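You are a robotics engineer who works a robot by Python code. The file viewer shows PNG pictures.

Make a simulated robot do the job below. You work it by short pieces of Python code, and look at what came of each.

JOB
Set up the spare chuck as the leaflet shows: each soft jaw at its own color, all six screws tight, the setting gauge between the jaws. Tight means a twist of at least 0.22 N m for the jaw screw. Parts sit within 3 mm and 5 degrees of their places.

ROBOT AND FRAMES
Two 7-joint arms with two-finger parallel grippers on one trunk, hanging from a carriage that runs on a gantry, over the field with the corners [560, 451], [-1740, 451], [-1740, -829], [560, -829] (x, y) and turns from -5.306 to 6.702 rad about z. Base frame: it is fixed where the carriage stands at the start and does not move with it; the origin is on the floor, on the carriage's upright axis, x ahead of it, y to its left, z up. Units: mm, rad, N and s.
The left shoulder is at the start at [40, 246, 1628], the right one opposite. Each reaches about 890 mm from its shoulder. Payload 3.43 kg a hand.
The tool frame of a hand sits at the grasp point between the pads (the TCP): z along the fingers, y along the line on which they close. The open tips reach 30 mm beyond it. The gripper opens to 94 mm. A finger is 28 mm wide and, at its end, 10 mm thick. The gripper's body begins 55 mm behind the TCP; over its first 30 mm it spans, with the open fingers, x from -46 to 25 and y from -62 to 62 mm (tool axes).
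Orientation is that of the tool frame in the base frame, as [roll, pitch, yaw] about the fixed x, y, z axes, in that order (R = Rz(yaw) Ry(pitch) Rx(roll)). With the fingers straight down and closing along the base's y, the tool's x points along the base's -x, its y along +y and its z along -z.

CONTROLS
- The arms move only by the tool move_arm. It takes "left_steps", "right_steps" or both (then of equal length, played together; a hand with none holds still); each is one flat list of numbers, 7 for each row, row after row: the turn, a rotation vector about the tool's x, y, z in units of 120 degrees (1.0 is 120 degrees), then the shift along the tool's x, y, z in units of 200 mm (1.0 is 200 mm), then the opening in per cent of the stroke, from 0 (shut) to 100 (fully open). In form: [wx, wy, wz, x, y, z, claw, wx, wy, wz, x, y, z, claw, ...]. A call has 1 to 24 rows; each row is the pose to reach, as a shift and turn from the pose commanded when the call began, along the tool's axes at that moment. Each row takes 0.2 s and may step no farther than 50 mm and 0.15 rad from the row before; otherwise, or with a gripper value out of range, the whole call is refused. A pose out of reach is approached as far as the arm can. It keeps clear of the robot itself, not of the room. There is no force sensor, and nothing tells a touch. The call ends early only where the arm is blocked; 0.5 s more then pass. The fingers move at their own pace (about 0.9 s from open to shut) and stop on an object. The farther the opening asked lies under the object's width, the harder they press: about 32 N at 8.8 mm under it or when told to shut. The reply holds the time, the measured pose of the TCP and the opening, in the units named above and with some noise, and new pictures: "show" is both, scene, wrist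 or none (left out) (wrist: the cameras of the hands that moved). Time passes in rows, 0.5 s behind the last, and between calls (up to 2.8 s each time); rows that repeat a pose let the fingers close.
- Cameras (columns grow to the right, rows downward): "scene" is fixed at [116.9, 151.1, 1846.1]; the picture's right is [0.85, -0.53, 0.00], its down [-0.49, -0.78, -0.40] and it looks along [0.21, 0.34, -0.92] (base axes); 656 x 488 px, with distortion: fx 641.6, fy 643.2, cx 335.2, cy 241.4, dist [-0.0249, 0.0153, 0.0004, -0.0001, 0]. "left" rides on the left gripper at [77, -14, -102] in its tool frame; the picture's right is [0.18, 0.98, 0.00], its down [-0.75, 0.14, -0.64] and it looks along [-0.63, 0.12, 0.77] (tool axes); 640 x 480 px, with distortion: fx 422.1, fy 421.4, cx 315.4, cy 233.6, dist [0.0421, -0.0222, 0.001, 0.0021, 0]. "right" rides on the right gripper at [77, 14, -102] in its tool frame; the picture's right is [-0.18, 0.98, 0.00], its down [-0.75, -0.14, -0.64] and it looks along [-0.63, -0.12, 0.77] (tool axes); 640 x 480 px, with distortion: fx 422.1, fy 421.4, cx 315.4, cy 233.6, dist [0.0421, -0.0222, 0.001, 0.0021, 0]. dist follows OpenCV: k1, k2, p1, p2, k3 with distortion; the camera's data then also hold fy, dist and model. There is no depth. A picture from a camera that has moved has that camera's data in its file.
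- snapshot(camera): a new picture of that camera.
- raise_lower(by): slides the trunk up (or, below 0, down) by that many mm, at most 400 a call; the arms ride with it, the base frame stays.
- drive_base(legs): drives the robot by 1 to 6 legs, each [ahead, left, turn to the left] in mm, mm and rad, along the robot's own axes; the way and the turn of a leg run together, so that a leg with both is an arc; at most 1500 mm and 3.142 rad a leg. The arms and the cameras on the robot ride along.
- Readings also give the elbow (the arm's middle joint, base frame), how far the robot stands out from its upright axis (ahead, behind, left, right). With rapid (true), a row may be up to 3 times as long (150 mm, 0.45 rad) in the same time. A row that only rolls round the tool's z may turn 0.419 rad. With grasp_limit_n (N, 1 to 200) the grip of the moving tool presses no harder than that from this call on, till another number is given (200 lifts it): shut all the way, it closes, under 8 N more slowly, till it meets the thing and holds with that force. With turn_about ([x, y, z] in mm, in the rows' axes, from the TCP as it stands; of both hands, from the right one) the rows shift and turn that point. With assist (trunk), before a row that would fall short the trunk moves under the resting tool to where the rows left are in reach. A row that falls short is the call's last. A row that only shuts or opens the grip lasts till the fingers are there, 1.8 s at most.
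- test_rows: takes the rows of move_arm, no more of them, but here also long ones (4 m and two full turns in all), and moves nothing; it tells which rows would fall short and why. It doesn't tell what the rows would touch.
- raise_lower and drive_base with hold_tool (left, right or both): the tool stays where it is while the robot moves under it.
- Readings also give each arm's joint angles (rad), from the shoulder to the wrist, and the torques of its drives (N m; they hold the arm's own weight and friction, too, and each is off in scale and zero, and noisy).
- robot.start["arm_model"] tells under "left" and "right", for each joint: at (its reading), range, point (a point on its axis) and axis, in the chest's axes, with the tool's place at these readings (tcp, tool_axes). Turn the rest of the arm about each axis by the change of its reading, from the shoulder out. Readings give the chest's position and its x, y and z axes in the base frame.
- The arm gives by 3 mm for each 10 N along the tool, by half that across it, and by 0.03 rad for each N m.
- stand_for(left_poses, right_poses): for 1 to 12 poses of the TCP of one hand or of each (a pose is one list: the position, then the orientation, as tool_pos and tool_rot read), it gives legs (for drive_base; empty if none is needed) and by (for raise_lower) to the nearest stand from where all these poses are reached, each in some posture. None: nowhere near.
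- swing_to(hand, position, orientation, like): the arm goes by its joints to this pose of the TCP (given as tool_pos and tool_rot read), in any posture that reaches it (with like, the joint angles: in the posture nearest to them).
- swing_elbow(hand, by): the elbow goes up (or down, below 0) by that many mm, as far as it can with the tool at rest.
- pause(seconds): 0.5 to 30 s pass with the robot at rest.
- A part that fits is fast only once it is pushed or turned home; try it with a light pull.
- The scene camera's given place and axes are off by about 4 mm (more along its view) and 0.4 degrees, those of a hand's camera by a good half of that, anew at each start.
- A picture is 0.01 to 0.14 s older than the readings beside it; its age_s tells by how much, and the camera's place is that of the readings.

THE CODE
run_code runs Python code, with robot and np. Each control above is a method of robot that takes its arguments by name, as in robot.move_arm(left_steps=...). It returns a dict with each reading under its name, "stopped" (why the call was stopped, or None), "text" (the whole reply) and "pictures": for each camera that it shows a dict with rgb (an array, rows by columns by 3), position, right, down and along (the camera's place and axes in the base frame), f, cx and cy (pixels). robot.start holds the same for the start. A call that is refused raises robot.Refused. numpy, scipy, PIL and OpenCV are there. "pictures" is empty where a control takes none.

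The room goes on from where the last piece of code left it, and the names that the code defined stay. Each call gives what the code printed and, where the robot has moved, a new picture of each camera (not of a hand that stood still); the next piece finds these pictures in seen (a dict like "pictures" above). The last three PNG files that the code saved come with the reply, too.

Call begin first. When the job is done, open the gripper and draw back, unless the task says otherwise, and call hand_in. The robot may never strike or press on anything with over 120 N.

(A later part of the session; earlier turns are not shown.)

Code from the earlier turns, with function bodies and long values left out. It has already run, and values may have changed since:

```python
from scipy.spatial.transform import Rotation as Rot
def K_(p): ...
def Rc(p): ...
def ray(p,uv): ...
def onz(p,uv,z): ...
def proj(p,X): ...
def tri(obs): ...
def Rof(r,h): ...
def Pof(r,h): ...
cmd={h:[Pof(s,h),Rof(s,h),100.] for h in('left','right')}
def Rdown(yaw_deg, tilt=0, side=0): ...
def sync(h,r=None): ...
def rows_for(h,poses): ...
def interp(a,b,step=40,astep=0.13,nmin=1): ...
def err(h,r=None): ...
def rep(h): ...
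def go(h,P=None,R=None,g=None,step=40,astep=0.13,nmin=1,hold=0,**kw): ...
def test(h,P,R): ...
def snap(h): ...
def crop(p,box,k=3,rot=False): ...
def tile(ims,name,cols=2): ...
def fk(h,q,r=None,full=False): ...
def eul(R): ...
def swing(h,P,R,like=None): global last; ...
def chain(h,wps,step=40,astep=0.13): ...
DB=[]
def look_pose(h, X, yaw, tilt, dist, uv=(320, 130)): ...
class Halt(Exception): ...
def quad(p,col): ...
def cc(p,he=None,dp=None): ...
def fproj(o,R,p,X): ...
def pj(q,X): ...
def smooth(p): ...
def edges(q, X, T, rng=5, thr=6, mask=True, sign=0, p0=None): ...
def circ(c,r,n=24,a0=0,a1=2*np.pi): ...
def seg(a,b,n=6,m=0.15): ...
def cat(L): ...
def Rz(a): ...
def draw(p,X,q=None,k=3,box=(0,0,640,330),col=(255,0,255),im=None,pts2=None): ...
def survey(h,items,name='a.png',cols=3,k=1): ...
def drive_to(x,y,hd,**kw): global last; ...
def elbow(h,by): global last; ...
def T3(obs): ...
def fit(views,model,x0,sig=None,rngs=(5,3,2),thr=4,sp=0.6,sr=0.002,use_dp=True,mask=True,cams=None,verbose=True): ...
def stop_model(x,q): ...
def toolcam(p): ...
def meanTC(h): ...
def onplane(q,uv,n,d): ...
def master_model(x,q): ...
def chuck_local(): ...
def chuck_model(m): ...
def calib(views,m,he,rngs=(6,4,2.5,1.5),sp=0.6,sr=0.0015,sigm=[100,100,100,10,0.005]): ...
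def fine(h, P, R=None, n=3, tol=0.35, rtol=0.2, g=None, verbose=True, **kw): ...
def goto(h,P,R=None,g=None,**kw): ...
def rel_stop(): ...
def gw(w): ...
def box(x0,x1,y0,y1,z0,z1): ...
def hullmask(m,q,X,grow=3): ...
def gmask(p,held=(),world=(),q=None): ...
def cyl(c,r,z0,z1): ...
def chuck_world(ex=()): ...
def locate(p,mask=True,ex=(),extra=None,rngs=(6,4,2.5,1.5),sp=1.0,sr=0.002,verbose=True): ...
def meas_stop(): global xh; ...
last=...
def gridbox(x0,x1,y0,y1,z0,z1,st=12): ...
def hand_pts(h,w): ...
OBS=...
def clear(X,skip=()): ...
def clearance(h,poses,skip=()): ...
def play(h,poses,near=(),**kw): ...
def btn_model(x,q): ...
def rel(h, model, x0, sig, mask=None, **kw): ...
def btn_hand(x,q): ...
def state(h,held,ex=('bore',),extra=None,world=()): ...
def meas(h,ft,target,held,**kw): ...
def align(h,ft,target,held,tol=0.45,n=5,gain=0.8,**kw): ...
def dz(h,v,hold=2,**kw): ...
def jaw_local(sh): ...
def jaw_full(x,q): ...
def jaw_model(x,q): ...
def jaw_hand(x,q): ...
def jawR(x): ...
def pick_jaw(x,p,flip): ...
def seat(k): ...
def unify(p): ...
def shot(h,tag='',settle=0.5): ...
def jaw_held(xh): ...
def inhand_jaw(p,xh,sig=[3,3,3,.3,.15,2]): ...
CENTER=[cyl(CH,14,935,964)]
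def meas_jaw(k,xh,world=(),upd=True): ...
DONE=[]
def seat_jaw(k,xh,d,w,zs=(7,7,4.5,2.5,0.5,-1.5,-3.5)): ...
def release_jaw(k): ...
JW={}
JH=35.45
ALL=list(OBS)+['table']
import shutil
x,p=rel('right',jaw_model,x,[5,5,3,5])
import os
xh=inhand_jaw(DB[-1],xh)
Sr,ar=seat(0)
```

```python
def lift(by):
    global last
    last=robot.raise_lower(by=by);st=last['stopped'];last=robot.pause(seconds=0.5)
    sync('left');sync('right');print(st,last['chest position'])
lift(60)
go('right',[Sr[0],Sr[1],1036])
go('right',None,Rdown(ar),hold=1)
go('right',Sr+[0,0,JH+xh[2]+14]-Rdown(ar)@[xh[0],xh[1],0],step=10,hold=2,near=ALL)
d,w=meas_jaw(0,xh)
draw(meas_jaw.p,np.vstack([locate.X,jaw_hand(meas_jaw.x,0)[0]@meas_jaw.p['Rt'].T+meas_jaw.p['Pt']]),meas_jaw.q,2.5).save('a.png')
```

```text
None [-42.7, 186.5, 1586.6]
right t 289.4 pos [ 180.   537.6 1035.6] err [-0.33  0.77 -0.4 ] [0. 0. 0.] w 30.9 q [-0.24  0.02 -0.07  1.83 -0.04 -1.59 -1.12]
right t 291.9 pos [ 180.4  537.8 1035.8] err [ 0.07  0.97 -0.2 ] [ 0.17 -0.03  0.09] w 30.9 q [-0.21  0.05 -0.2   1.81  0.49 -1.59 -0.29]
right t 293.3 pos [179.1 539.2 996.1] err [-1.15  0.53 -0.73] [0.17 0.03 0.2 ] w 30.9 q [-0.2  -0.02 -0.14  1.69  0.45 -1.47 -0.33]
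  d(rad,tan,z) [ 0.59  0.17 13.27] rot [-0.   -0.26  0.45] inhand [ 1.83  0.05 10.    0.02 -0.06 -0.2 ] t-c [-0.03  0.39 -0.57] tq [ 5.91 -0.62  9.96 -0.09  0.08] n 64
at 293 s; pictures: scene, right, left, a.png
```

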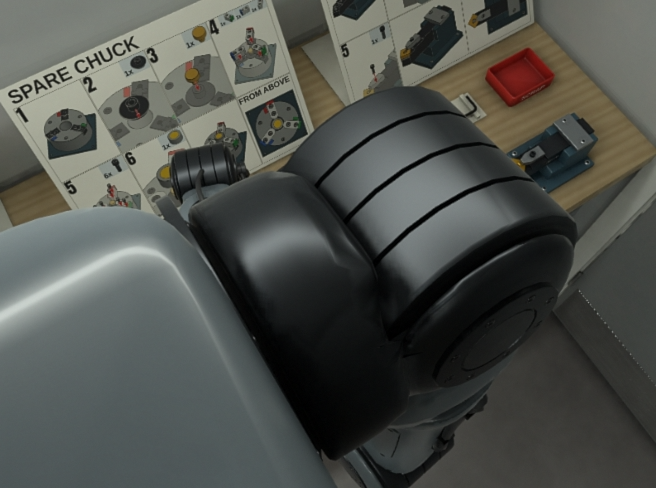

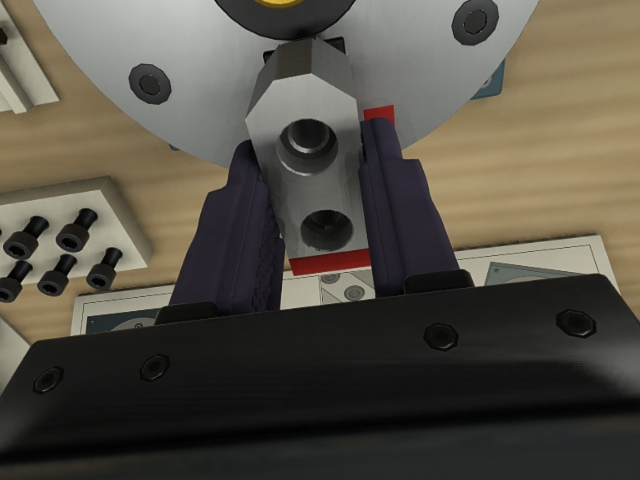

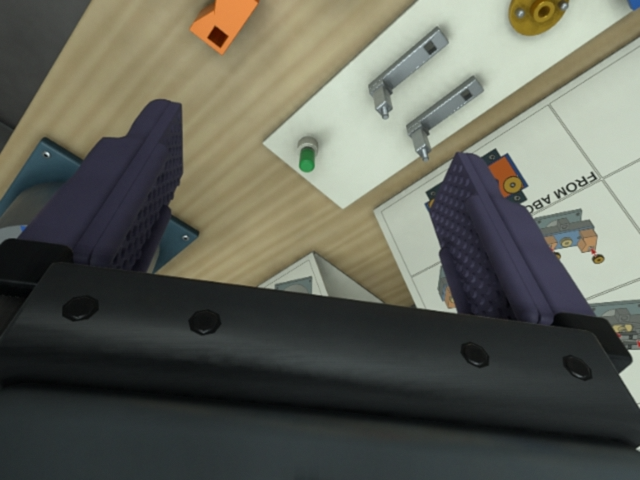

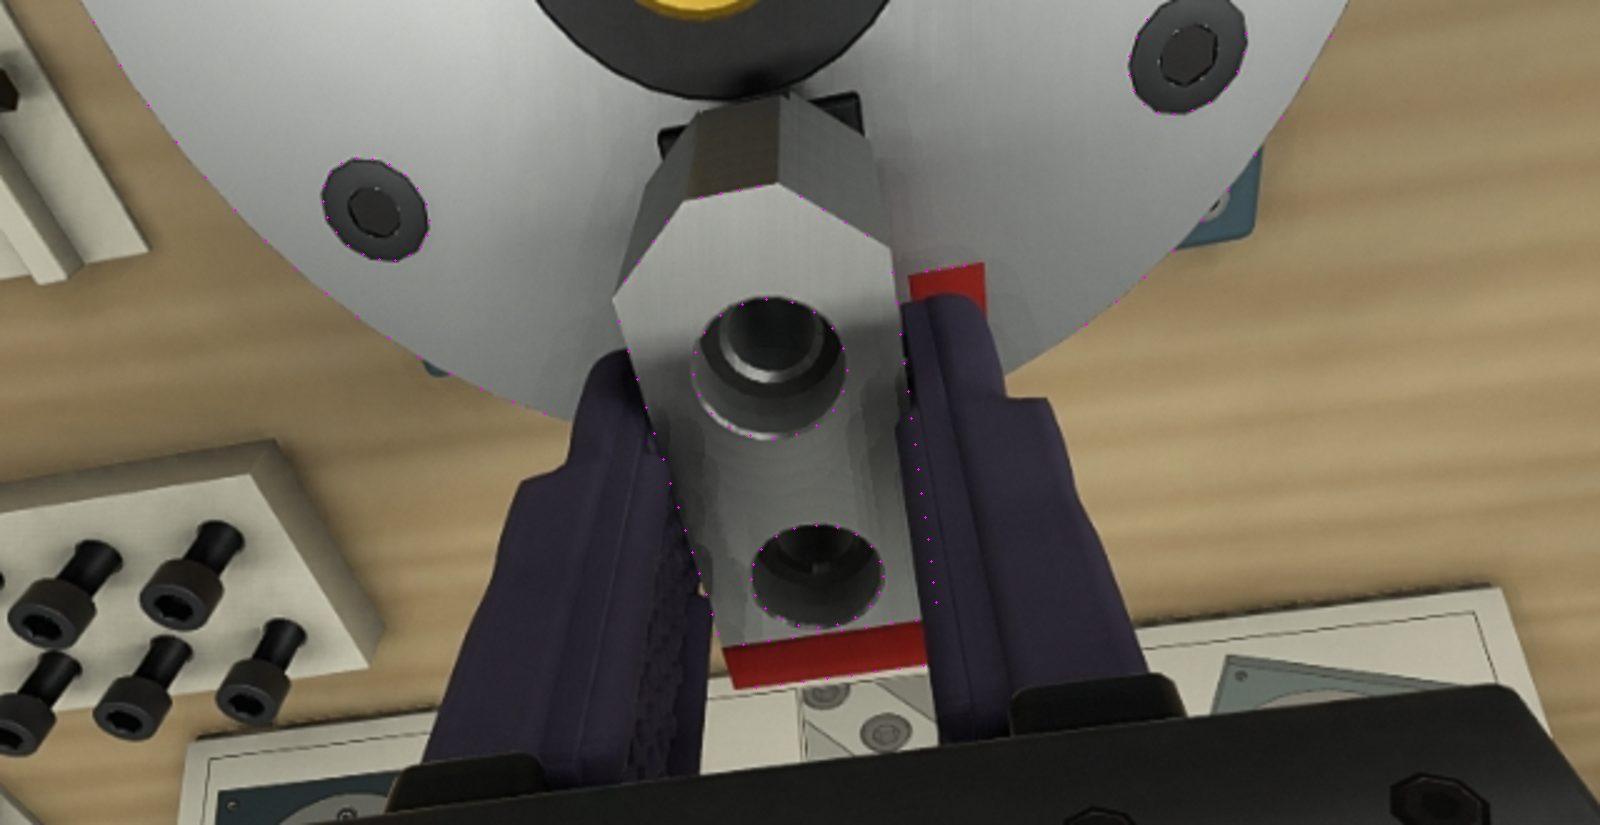

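```python
d,w=seat_jaw(0,xh,d,w)
```

```text
aim z 7  d(rad,tan,z) [0.42 0.22 8.39] rot [ 0.1   0.04 -0.13] inhand [ 1.91  0.05  9.74  0.09 -0.12 -0.15] t-c [-0.16  0.94  0.55] tq [ 5.82 -1.1   9.26  0.    0.05] n 63
aim z 7  d(rad,tan,z) [0.16 0.03 7.74] rot [ 0.17  0.1  -0.06] inhand [ 1.88  0.06  9.85  0.06 -0.1  -0.2 ] t-c [-0.05  0.98  0.01] tq [ 6.4  -1.55  9.58 -0.02 -0.04] n 60
aim z 4.5  d(rad,tan,z) [ 0.39 -0.14  5.02] rot [ 0.23  0.1  -0.08] inhand [ 1.88  0.07  9.85  0.   -0.1  -0.2 ] t-c [ 0.16  1.22 -0.21] tq [ 5.86 -1.25  9.83  0.02 -0.03] n 59
aim z 2.5  d(rad,tan,z) [-0.15 -0.38  3.05] rot [ 0.23  0.15 -0.05] inhand [ 1.86  0.06  9.96  0.03 -0.04 -0.22] t-c [ 0.5   0.96 -0.08] tq [ 6.47 -0.95  9.58 -0.02  0.02] n 61
aim z 0.5  d(rad,tan,z) [ 0.26 -0.1   0.73] rot [-0.09  0.32  0.05] inhand [ 1.86  0.07  9.98  0.01 -0.06 -0.23] t-c [-0.04  1.51 -0.38] tq [ 6.57 -1.63  9.26 -0.01 -0.01] n 61
aim z -1.5  d(rad,tan,z) [ 0.22 -0.15  0.19] rot [-0.05 -0.01  0.  ] inhand [ 1.86  0.07  9.95  0.   -0.05 -0.22] t-c [0.05 1.2  1.07] tq [ 4.52 -0.42  8.13  0.13  0.02] n 56
aim z -3.5  d(rad,tan,z) [ 0.22 -0.15  0.2 ] rot [-0.05 -0.02 -0.01] inhand [ 1.87  0.07  9.95  0.01 -0.05 -0.22] t-c [0.05 1.2  3.07] tq [4.63 0.11 6.44 0.39 0.03] n 56
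at 299 s; pictures: scene, right
```

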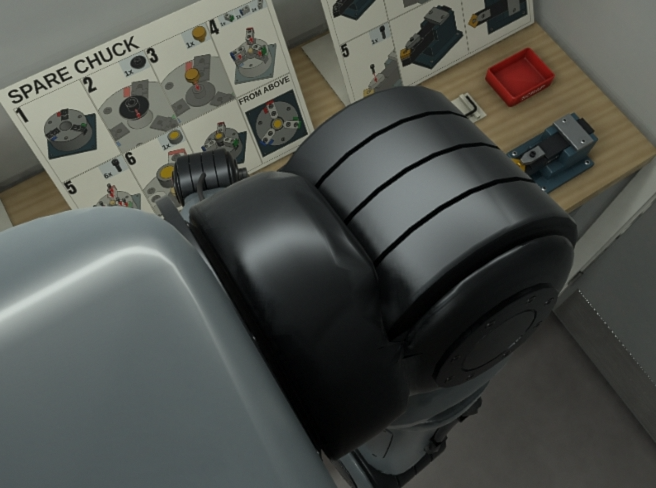

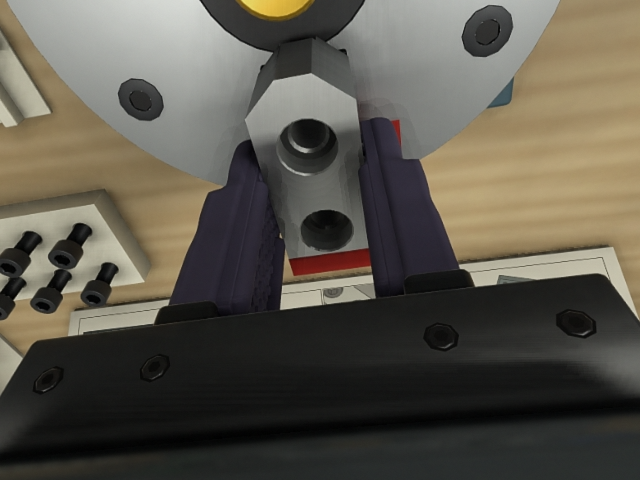

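```python
release_jaw(0);ALL=list(OBS)+['table']
go('right',[180,445,1060],Rdown(90),g=100,hold=3)
p,q=state('right',[],world=CENTER,ex=('bore',)+tuple(DONE))
JP={}
for k in range(3):
    S,a=seat(k);x=fit([p],jaw_model,np.r_[S+[0,0,JH],a],sig=[3,3,3,3],cams=[q],mask=gmask(p),verbose=False);JP[k]=x;print('jaw',k,Rz(-a)@(x[:3]-S),x[3]-a,len(fit.e))
a19=[(413,86),(330,101),(251,116),(412,161),(342,171),(272,181)];a20=[(364,73),(300,127),(250,170),(415,123),(354,167),(303,202)]
SC=[T3([(19,a),(20,b)]) for a,b in zip(a19,a20)]
for c in SC: print(c)
print('hole',T3([(19,(206,134)),(18,(377,252))]))
tile([crop(DB[19],(130,0,450,210),3),crop(DB[20],(160,0,480,230),3)],'a.png')
```

```text
right t 301.8 pos [ 181.4  539.  1022.6] err [ 0.92  1.29 -0.97] [ 0.04  0.2  -0.21] w 51.7 q [-0.2   0.03 -0.18  1.77  0.48 -1.56 -0.29]
fit n 90 med 0.18 x [180.62 537.1  972.94  89.37]
jaw [ 0.27 -0.29 35.4 ] -0.530777065446955
right t 303.2 pos [ 181.   445.1 1060.7] err [1.  0.1 0.7] [0.06 0.03 0.05] w 93.9 q [-0.47  0.15 -0.27  2.09  0.57 -1.59 -0.27]
jaw 0 [ 0.69 -0.27 35.  ] -0.5694342756879252 95
jaw 1 [ 0.36  0.16 35.43] 0.35317060404076983 91
jaw 2 [ 0.35  0.49 35.43] -0.4918316887595324 95
(array([350.66, 606.99, 897.43]), [array([0.2, 0.5]), array([-0.5, -0.3])])
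(array([386.37, 606.62, 897.94]), [array([0.2, 0.4]), array([-0.4, -0.2])])
(array([422.3 , 607.18, 897.52]), [array([0.2, 0.4]), array([-0.4, -0.2])])
(array([352.13, 645.05, 894.9 ]), [array([-0. , -0.1]), array([0.1, 0.1])])
(array([386.27, 642.22, 898.79]), [array([0.2, 0.3]), array([-0.3, -0.2])])
(array([421.18, 641.23, 899.55]), [array([0.3, 0.5]), array([-0.5, -0.3])])
hole (array([456.21, 624.52, 868.69]), [array([-0.3, -0.1]), array([ 0.2, -0. ])])
at 303 s; pictures: scene, right, a.png
```

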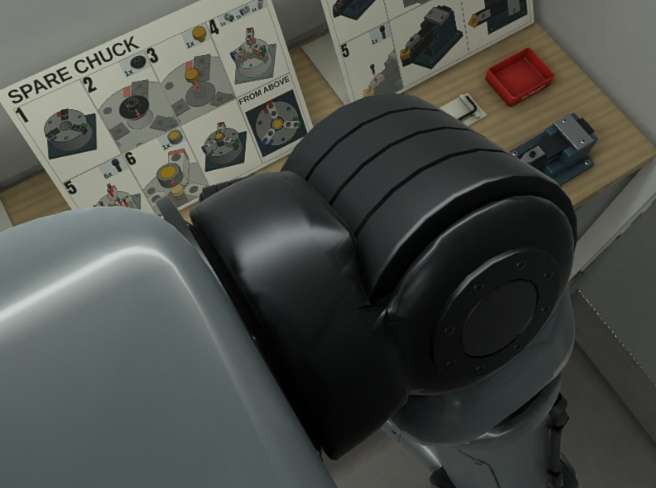

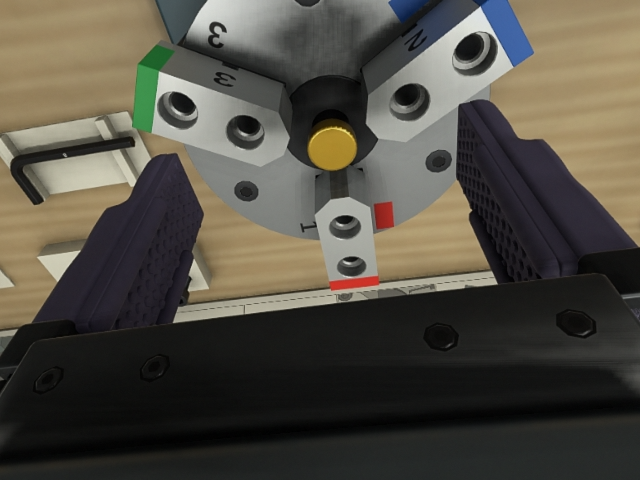

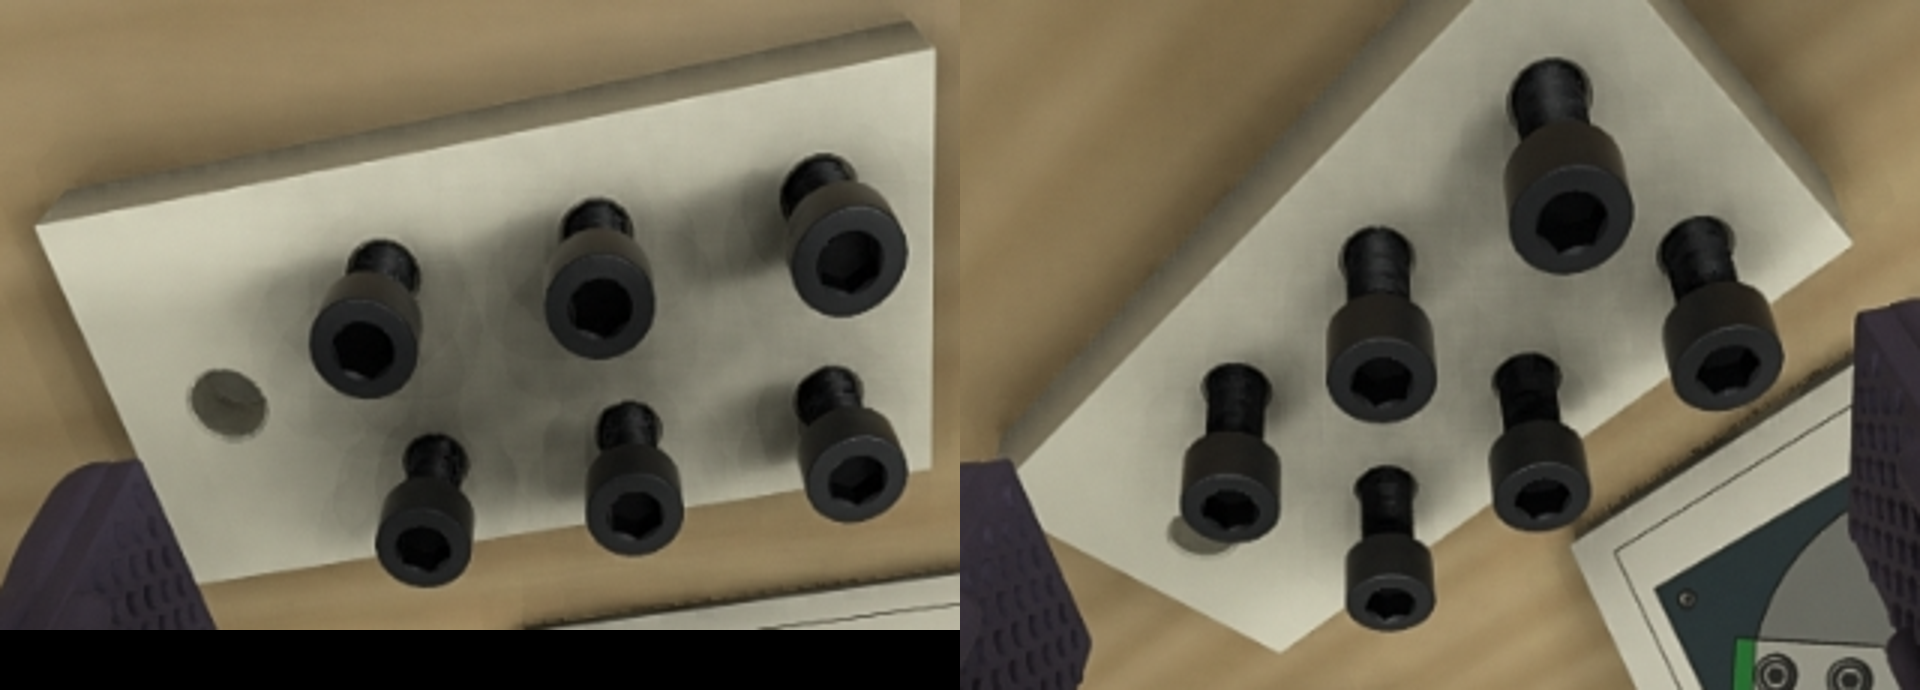

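```python
go('right',[200,520,1060],Rdown(60))
drive_to(5,255,75)
OBS['rack']=('b',335,470,590,660,899)
go('right',[351,590,1000],Rdown(10),g=gw(24))
go('right',[351,607,945],hold=2)
p=shot('right');print(last['right_elbow'])
crop(p,(160,30,480,300),4).save('a.png')
```

```text
right t 304.6 pos [ 201.3  521.3 1060.7] err [1.3 1.3 0.7] [-0.1   0.16  0.19] w 93.9 q [-0.23  0.12 -0.23  1.9   0.72 -1.67  0.05]
stopped in leg 1: the robot was blocked (the scanner: something stands in the base's way); the commanded pose is now the measured one [-42.7, 186.6, 1586.8] [0.0028, 1.0, 0.0]
left t 307.3 pos [-244.9  469.  1145.7] err [0. 0. 0.] [0. 0. 0.] w 94.0 q [-0.43  0.13 -0.23  2.29  0.35 -1.79 -1.02]
right t 307.3 pos [ 201.6  521.1 1060.8] err [0. 0. 0.] [0. 0. 0.] w 93.9 q [-0.24  0.12 -0.23  1.9   0.72 -1.67  0.05]
right t 309.9 pos [ 349.1  590.1 1000.5] err [-1.9  0.1  0.5] [-0.07  0.22  0.23] w 24.1 q [ 0.11 -0.06  0.33  1.4   0.84 -1.45  0.23]
right t 311.5 pos [350.1 606.5 945.2] err [-0.9 -0.5  0.2] [-0.07  0.22  0.23] w 24.1 q [ 0.24 -0.11  0.52  1.15  0.68 -1.24  0.26]
[178.0, 332.0, 1265.6]
at 312 s; pictures: scene, right, a.png
```

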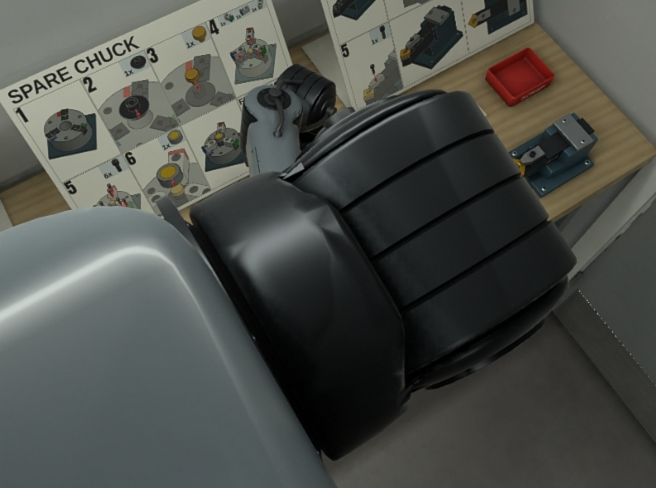

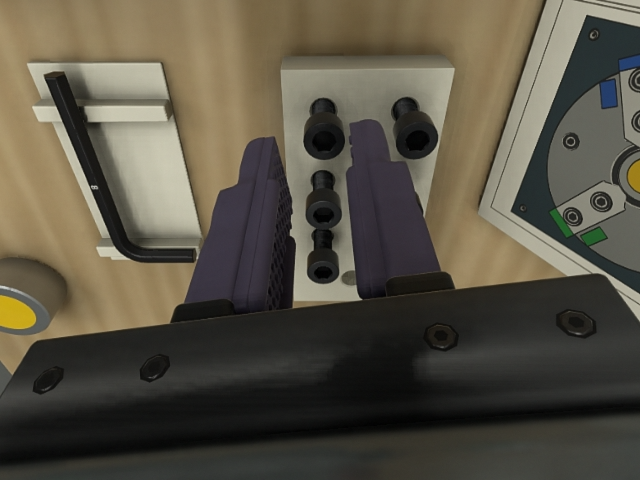

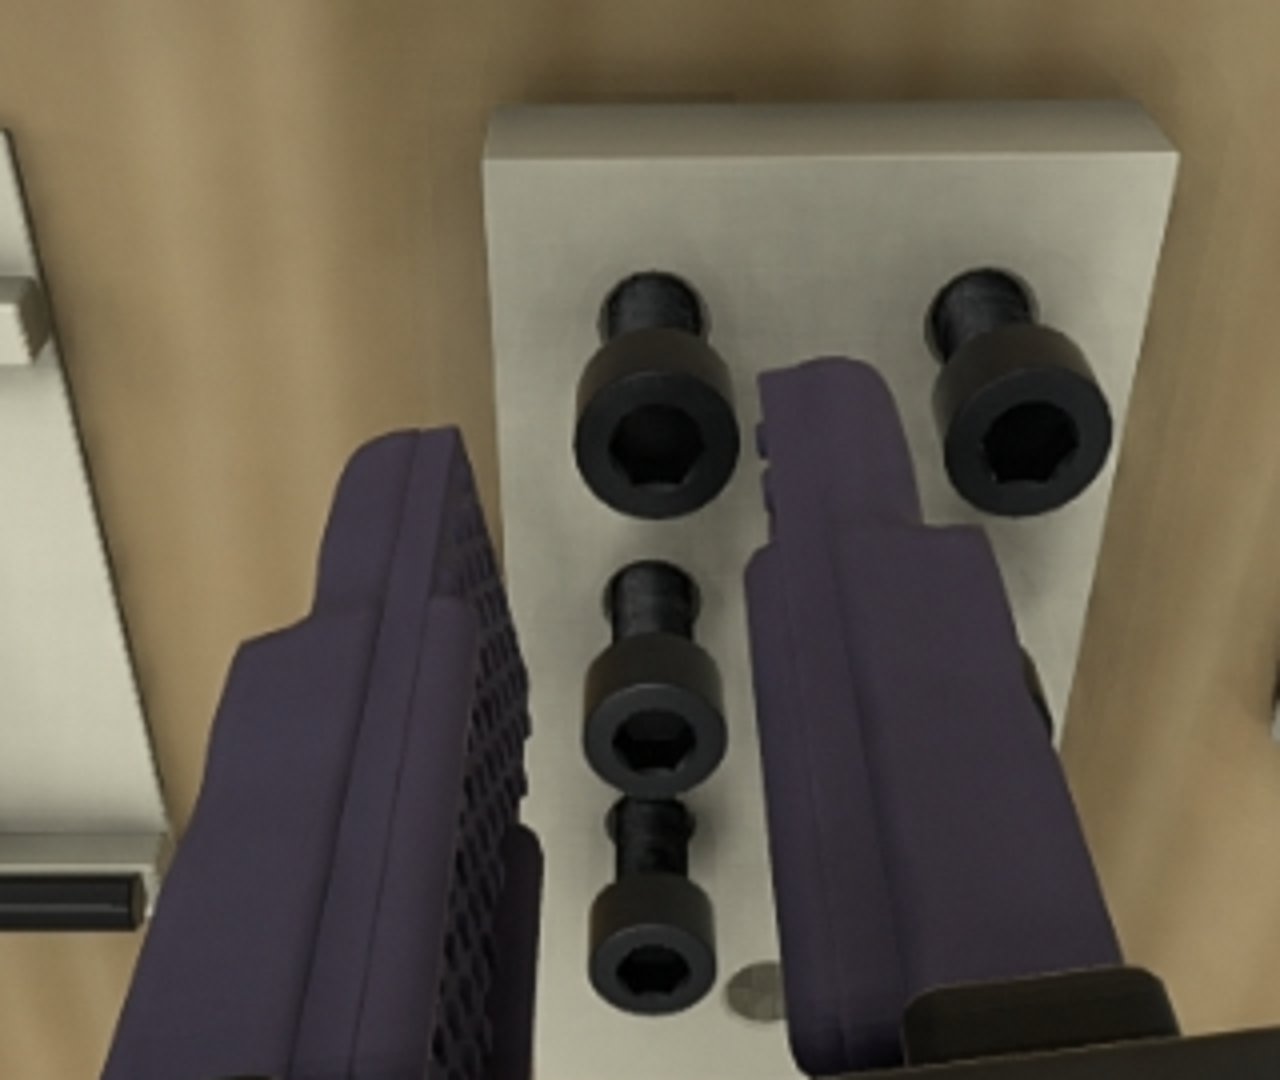

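```python
def drive_to(x,y,hd,**kw):
    global last
    c=np.array(last['chest position'][:2]);ax=np.array(last['chest axes'][0]);h0=np.arctan2(ax[1],ax[0]);d=np.array([x,y])-c
    a=d@[np.cos(h0),np.sin(h0)];l=d@[-np.sin(h0),np.cos(h0)];legs=[]
    if np.hypot(a,l)>3: legs.append([float(a),float(l),0.])
    if abs(np.radians(hd)-h0)>0.02: legs.append([0.,0.,float(np.radians(hd)-h0)])
    last=robot.drive_base(legs=legs,**kw);st=last['stopped']
    last=robot.pause(seconds=1);sync('left');sync('right');print(st,last['chest position'],last['chest axes'][0]);rep('left');rep('right')
    if st: raise Halt(st)
def head_model(x,q):
    a=np.arctan2(*(q['position'][:2]-x[:2])[::-1])
    return cat([circ([x[0],x[1],x[2]],x[3],24,a+np.pi/2,a+1.5*np.pi),circ([x[0],x[1],x[2]-x[4]],x[3],10,a+0.85,a+1.5),circ([x[0],x[1],x[2]-x[4]],x[3],10,a-1.5,a-0.85)])
def heads(x,q): return cat([head_model(np.r_[x[2*i:2*i+2],x[12:15]],q) for i in range(6)])
V=[DB[19],DB[20],p]
x0=np.r_[[351,607,386,607,421,607,351,642,386,642,421,642],898,7.9,9.3]
xr=fit(V,heads,x0,rngs=(5,3,2))
tile([draw(v,heads(xr,q)[0],q,2.6,(200,20,450,300)) for v,q in zip(V,fit.cams)],'a.png',3)
```

```text
fit n 709 med 0.06 x [350.97 608.02 387.03 607.97 423.06 607.91 351.05 644.06 387.11 644.03 423.15 643.97 896.45   8.     9.8 ]
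at 312 s; pictures: a.png
```

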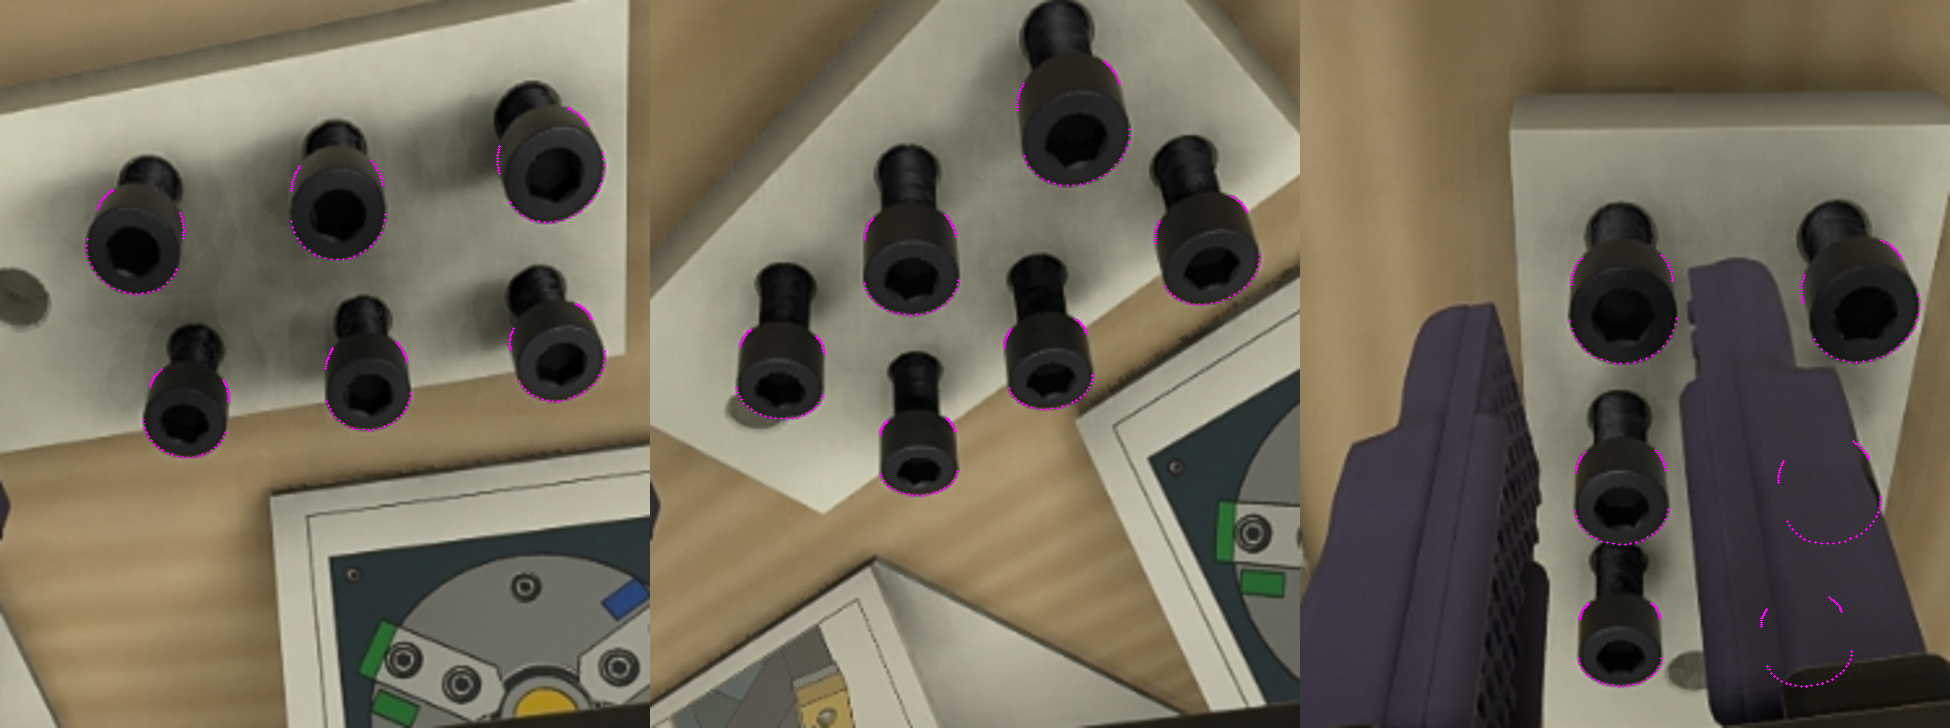

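```python
SCR=[np.r_[xr[2*i:2*i+2],896.45] for i in range(6)]
def screw_hand(x,q):
    # head top centre x[:3], tilt x[3] (about tool y), x[4] (about tool x), length x[5]
    R=Rot.from_euler('yx',x[3:5],degrees=True).as_matrix();o=R.T@(q['position']-x[:3]);a=np.arctan2(o[1],o[0]);L=x[5]
    n=np.array([-np.sin(a),np.cos(a),0])
    X,T=cat([circ([0,0,0],8,24,a+np.pi/2+.2,a+1.5*np.pi-.2),circ([0,0,9.8],8,6,a+0.85,a+1.4),circ([0,0,9.8],8,6,a-1.4,a-0.85),seg(4.9*n+[0,0,24],4.9*n+[0,0,L-1],8),seg(-4.9*n+[0,0,24],-4.9*n+[0,0,L-1],8),circ([0,0,L-0.6],4.9,14,a-1.2,a+1.2)])
    return X@R.T+x[:3],T@R.T
def pick_screw(i,yaw=90):
    c=SCR[i]
    go('right',[c[0],c[1],max(960,min(cmd['right'][0][2],1000))],Rdown(yaw),g=gw(25),verbose=False)
    go('right',[c[0],c[1],936],hold=2,verbose=False,near=ALL)
    x,p=rel('right',head_model,np.r_[c,8,9.8],[5,5,.6,.01,.01]);d=x[:3]-p['P'];print('hover',p['R'].T@d)
    go('right',cmd['right'][0]+d+[0,0,22.3],step=6,hold=2,near=ALL,verbose=False)
    for it in range(3):
        x,p=rel('right',head_model,x,[5,5,.6,.01,.01],verbose=False);d=x[:3]-p['P'];dt=p['R'].T@d;print('at',dt)
        if abs(dt[1])<0.7 and abs(dt[0])<1.3 and 21.3<dt[2]<23.2: break
        if it<2: go('right',cmd['right'][0]+0.8*(d+[0,0,22.3]),hold=2,near=ALL,verbose=False)
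    go('right',g=0,hold=4,near=ALL)
    go('right',cmd['right'][0]+[0,0,24],step=6,near=ALL,verbose=False)
    go('right',cmd['right'][0]+[0,0,40],step=15,near=ALL,hold=2)
    p=shot('right',settle=0);tq=toolcam(p)
    xh=fit([p],screw_hand,[dt[0],0,dt[2],0,0,45],sig=[1,1,.4,2,1,2],cams=[tq],mask=gmask(p),rngs=(5,3,2))
    draw(p,screw_hand(xh,tq)[0],tq,7,(250,70,390,220)).save('a.png');return xh
xh=pick_screw(0)
```

```text
fit n 41 med 0.07 x [351.14 606.98 896.42   8.     9.8 ]
hover [ 1.44 -0.69 39.53]
at [-0.27 -0.46 21.58]
right t 318.0 pos [351.2 607.9 918.3] err [-0.5   1.37 -0.47] [-0.    0.03  0.16] w 14.3 q [ 0.13  0.04  0.37  1.1   0.04 -1.24 -0.42]
right t 320.3 pos [350.7 605.1 982.5] err [-1.   -1.43 -0.27] [-0.    0.03  0.16] w 14.3 q [ 0.07  0.02  0.36  1.37  0.04 -1.44 -0.41]
fit n 29 med 0.06 x [-0.37  0.03 21.59 -1.59  0.85 42.92]
at 320 s; pictures: scene, right, a.png
```

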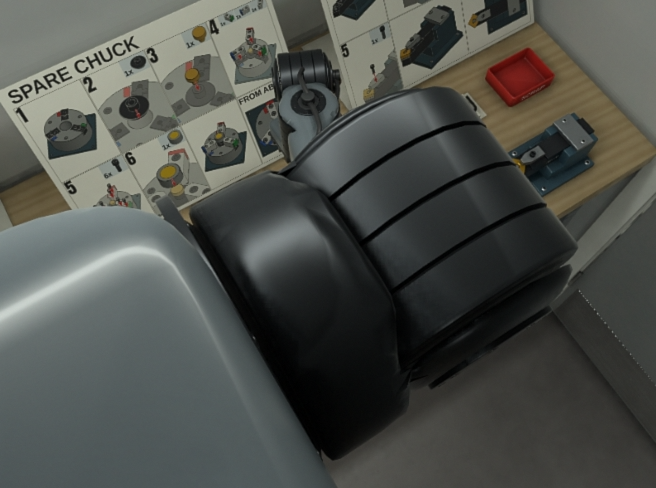

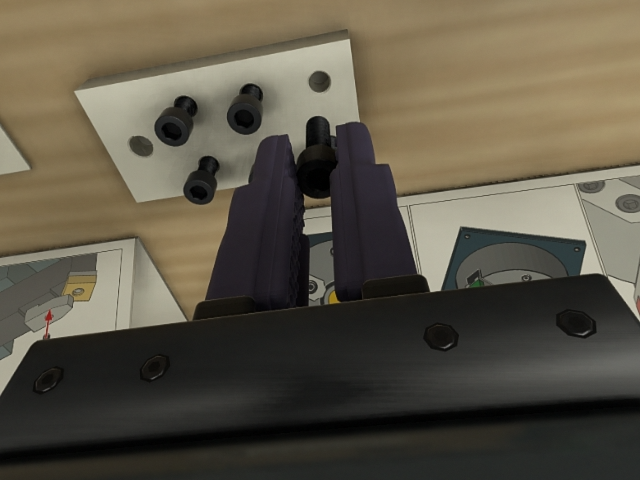

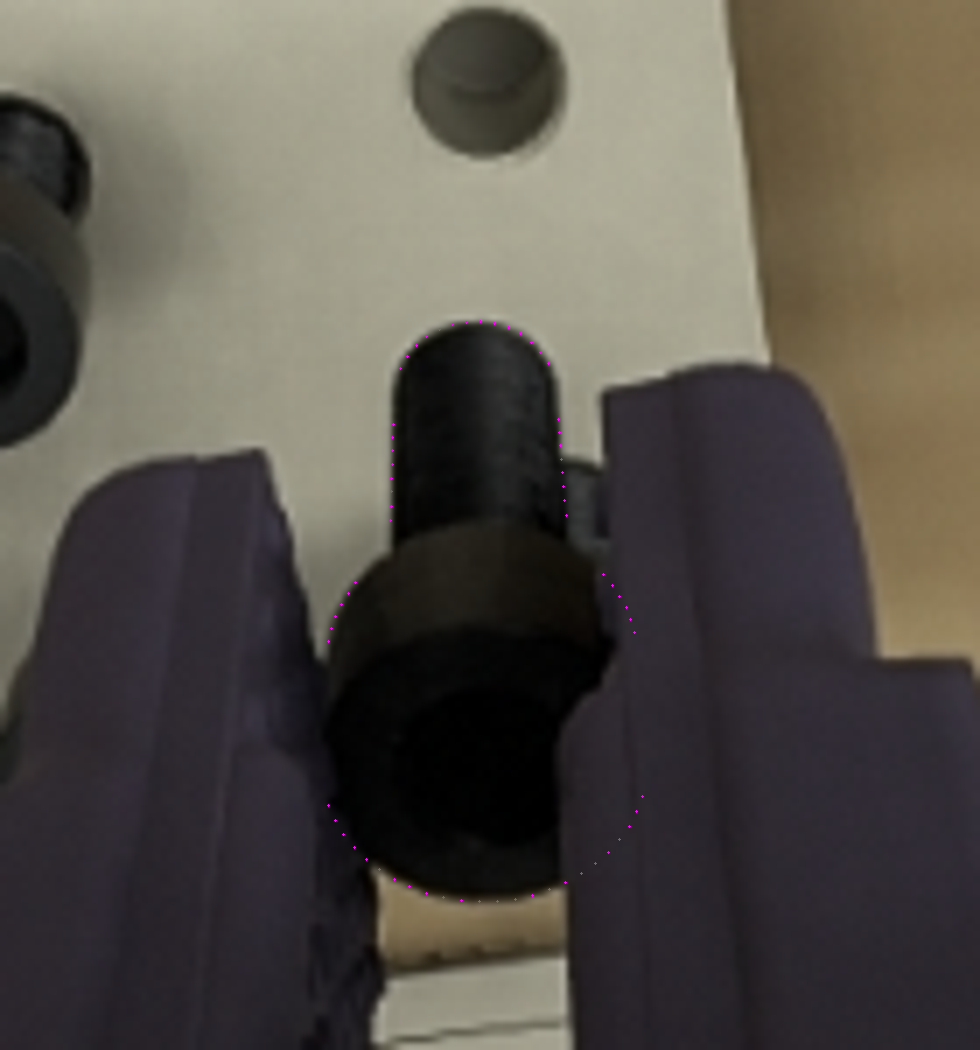

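```python
p=DB[-1];q=cc(p)
xo=fit([p,DB[19],DB[18]],lambda x,q:circ(x[:3],x[3],24),[456.5,626,868,5.7],mask=False)
xo2=fit([p],lambda x,q:circ(x[:3],x[3],24),[351,608,xo[2],5.7],sig=[3,3,.01,1],use_dp=False,mask=False)
o,v=ray(q,(319.7,83.4));c=xo2
# far wall of the hole
from scipy.optimize import brentq
f=lambda t:np.linalg.norm((o+v*t-c[:3])[:2])-c[3]
t0=(c[2]-o[2])/v[2];t=brentq(f,t0,t0+80);print('bottom',o+v*t)
tq=toolcam(p)
for L in (40,42,45): fit([p],screw_hand,[-.3,0,21.6,0,0,L],sig=[1,1,.4,5,1,.01],cams=[tq],mask=gmask(p),rngs=(5,3,2))
```

```text
fit n 71 med 0.12 x [456.05 624.44 868.67   6.52]
fit n 24 med 0.1 x [350.28 606.45 868.67   5.5 ]
bottom [350.88 611.91 856.73]
fit n 29 med 0.02 x [-0.58  0.07 21.6   0.53  0.6  40.  ]
fit n 29 med 0.04 x [-0.43  0.04 21.6  -0.97  0.77 42.  ]
fit n 29 med 0.09 x [-0.24 -0.01 21.59 -2.88  1.01 45.  ]
at 320 s; pictures: none, as the robot has not moved
```

```python
def jaw_extra(ks=(0,1,2)): return cat([jaw_model(JP[k],0) for k in ks])
def hole(k,j):  # j=0 inner, 1 outer ; at jaw top
    return JP[k][:3]+Rz(JP[k][3])@[-16 if j==0 else 16,0,0]
# refine jaw poses against several located views
for k in range(3): JP[k][2]=973.0
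def screw_state(xh,k):
    p=shot('right',settle=0);tq=toolcam(p)
    R=Rot.from_euler('yx',xh[3:5],degrees=True).as_matrix()
    held=[cyl([0,0],8.5,0,10)@R.T+xh[:3],cyl([0,0],5.5,10,40)@R.T+xh[:3]]
    M=gmask(p,held,CENTER);q=locate(p,M,ex=('bore',)+tuple(DONE),verbose=False)
    M2=gmask(p,held,HEADS,q)
    xj=fit([p],jaw_model,JP[k],sig=[1,1,.02,1],cams=[q],mask=M2,verbose=False,rngs=(3,2,1.5));nj=len(fit.e)
    tip=p['Pt']+p['Rt']@(xh[:3]+R@[0,0,40]);screw_state.p=p;screw_state.q=q;screw_state.xj=xj
    return tip,xj,p,nj
HEADS=[]
def meas_screw(xh,k,j):
    tip,xj,p,nj=screw_state(xh,k);H=xj[:3]+Rz(xj[3])@[-16 if j==0 else 16,0,0];d=tip-H
    print('  tip-hole',d,'jaw shift',xj[:2]-JP[k][:2],nj,len(locate.X),'t-c',p['Pt']-cmd['right'][0],'tq',np.array(last['right_joint torques'])[[0,1,3,5,6]]);return d
YAW={0:90,1:60,2:120}
def over_hole(xh,k,j):
    H=hole(k,j);R=Rdown(YAW[k]);tipT=xh[:3]+Rot.from_euler('yx',xh[3:5],degrees=True).as_matrix()@[0,0,40]
    go('right',cmd['right'][0]*[1,1,0]+[0,0,1056],verbose=False)
    P=H+[0,0,5]-R@tipT
    go('right',[P[0],P[1],1056],R,verbose=False)
    go('right',P,step=8,hold=2,near=ALL)
    return meas_screw(xh,k,j)
xh=fit([p],screw_hand,[-.3,0,21.6,0,0,40],sig=[1,1,.4,5,1,.01],cams=[tq],mask=gmask(p),rngs=(5,3,2))
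d=over_hole(xh,0,1)
P_=screw_state.p;Xs=screw_hand(xh,toolcam(P_))[0]@P_['Rt'].T+P_['Pt']
draw(P_,np.vstack([locate.X,jaw_model(screw_state.xj,0)[0],Xs]),screw_state.q,2.8).save('a.png')
```

```text
fit n 29 med 0.02 x [-0.58  0.07 21.6   0.53  0.6  40.  ]
right t 323.8 pos [ 179.5  553.7 1038.6] err [-0.95  0.39 -1.  ] [-0.    0.03  0.16] w 14.3 q [-0.19  0.03 -0.11  1.79  0.16 -1.6  -0.04]
  tip-hole [-0.09  0.56  3.65] jaw shift [-0.05 -0.72] 54 57 t-c [-0.15 -0.12 -1.35] tq [5.91 0.1  9.12 0.09 0.05]
at 324 s; pictures: scene, right, a.png
```

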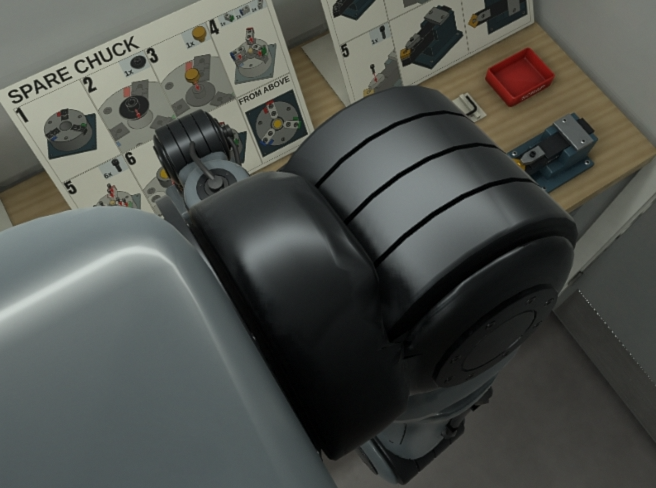

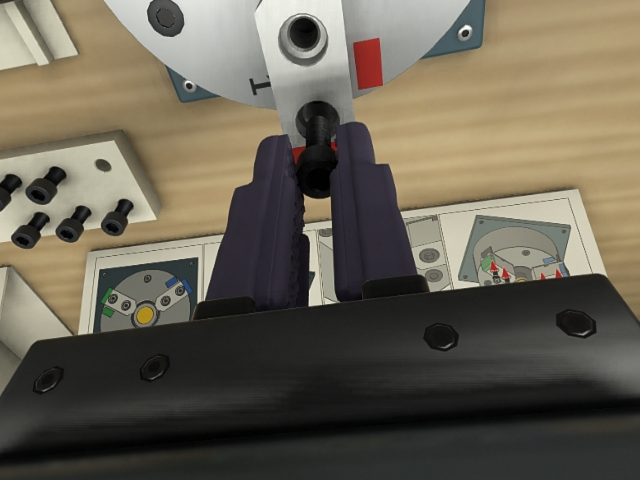

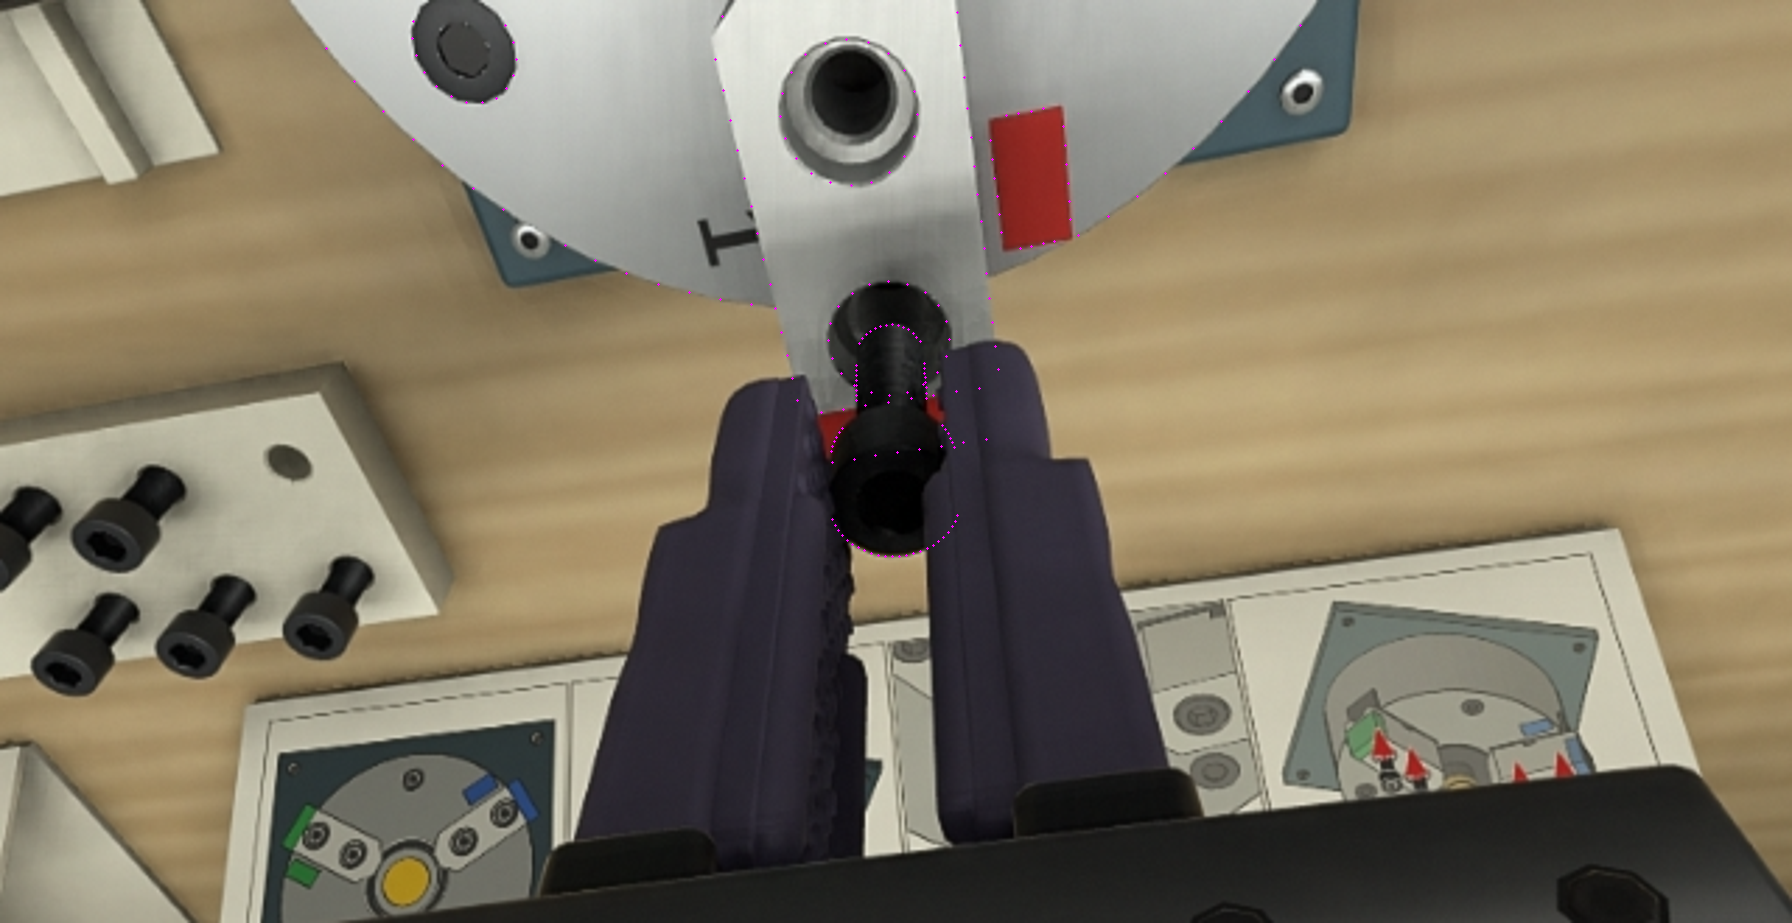

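```python
def feed_screw(xh,k,j,d):
    zend=-(xh[2]+40-30-1.3);z=d[2]
    for n,zt in enumerate((-7.5,-7.5,-10.5,-13.5,-17,-23,zend)):
        if n==1 and np.linalg.norm(d[:2])<0.45: continue
        gain=(0.9 if n==0 else 0.6) if (np.linalg.norm(d[:2])>0.3 and zt>-11) else 0
        dz('right',[-gain*d[0],-gain*d[1],zt-z],step=4);z=zt
        print('aim',round(zt,1),end='');d=meas_screw(xh,k,j)
        if d[2]-zt>2.6: print('LAG');return d,False
    return d,True
d,ok=feed_screw(xh,0,1,d)
```

```text
aim -7.5  tip-hole [-0.8  -0.78 -7.08] jaw shift [-0.05 -0.59] 41 65 t-c [-0.97 -0.88 -0.93] tq [ 6.07 -0.35  9.34 -0.05  0.06]
aim -7.5  tip-hole [ 0.54 -0.07 -7.22] jaw shift [-0.09 -1.01] 44 62 t-c [-0.17 -1.04 -1.07] tq [ 6.43 -0.11  9.17  0.04 -0.02]
aim -10.5  tip-hole [  0.36   0.47 -10.32] jaw shift [-0.11 -0.97] 44 62 t-c [-0.09 -0.5  -1.17] tq [ 5.88 -1.41  9.56  0.03  0.01]
aim -13.5  tip-hole [  0.3   -0.15 -12.51] jaw shift [-0.04 -0.51] 41 65 t-c [-0.01 -0.64 -0.36] tq [ 6.86 -0.51  9.47  0.05  0.02]
aim -17  tip-hole [  0.34  -0.24 -16.11] jaw shift [-0.03 -0.55] 37 63 t-c [ 0.06 -0.71 -0.46] tq [ 5.99 -0.95  9.27  0.1   0.03]
aim -23  tip-hole [  0.26   0.2  -21.85] jaw shift [-0.   -1.01] 40 66 t-c [ 0.04 -0.81 -0.21] tq [ 6.04 -0.61  9.32 -0.07  0.  ]
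aim -30.3  tip-hole [ -0.13   0.45 -28.86] jaw shift [-0.3  -0.59] 44 48 t-c [-0.84 -0.19  0.09] tq [ 5.93 -0.71  8.85  0.02  0.01]
at 330 s; pictures: scene, right
```

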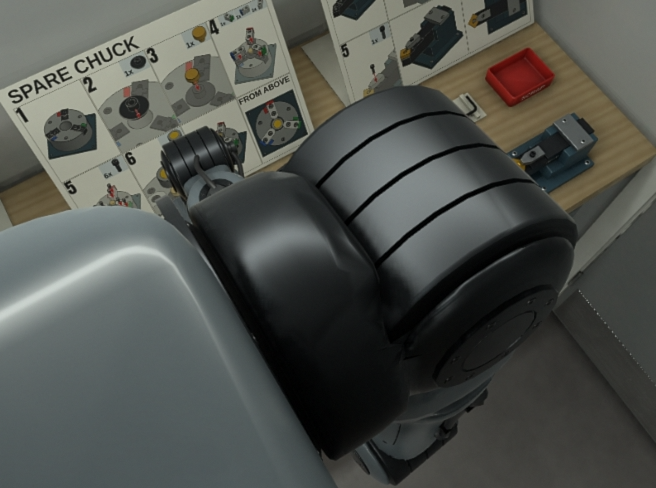

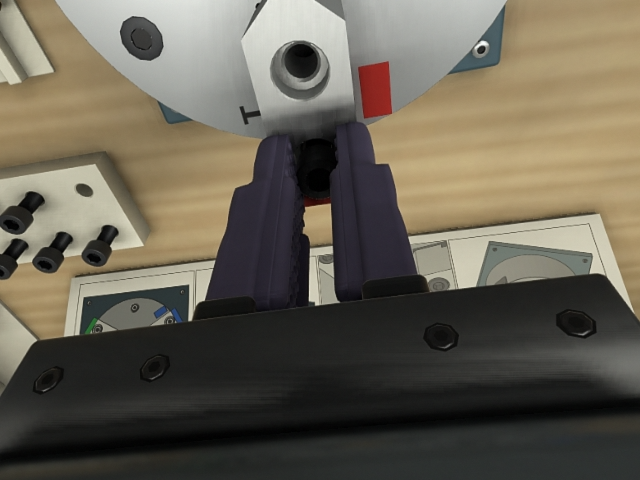

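```python
def top_model(x,q):
    a=np.arctan2(*(q['position'][:2]-x[:2])[::-1])
    return circ([x[0],x[1],x[2]],7.9,24,a+np.pi/2-.3,a+1.5*np.pi+.3)
def drop_screw(xh,k,j,d):
    gap=d[2]+(xh[2]+40-30)
    if gap>1.8: dz('right',[0,0,-(gap-1.2)])
    go('right',g=gw(24),hold=3,near=ALL,verbose=False)
    go('right',cmd['right'][0]+[0,0,22],step=8,near=ALL,hold=2,verbose=False)
    H=hole(k,j);HEADS.append(cyl(H,8.7,973,978.5))
    p=shot('right',settle=0);M=gmask(p,[],CENTER+HEADS);q=locate(p,M,ex=('bore',)+tuple(DONE),verbose=False)
    xj=fit([p],jaw_model,JP[k],sig=[1,1,.02,1],cams=[q],mask=gmask(p,[],HEADS,q),verbose=False,rngs=(3,2,1.5));H=xj[:3]+Rz(xj[3])@[-16 if j==0 else 16,0,0]
    x=fit([p],top_model,H+[0,0,4.5],sig=[.2,.2,9],cams=[q],mask=gmask(p),rngs=(8,4,2),verbose=False);print('head top',x-H,len(fit.e))
    u=pj(q,H)[0].astype(int);return draw(p,top_model(x,q)[0],q,6,(u[0]-60,u[1]-60,u[0]+60,u[1]+60))
drop_screw(xh,0,1,d).save('a.png')
```

```text
head top [-0.21 -0.02  6.9 ] 22
at 333 s; pictures: scene, right, a.png
```

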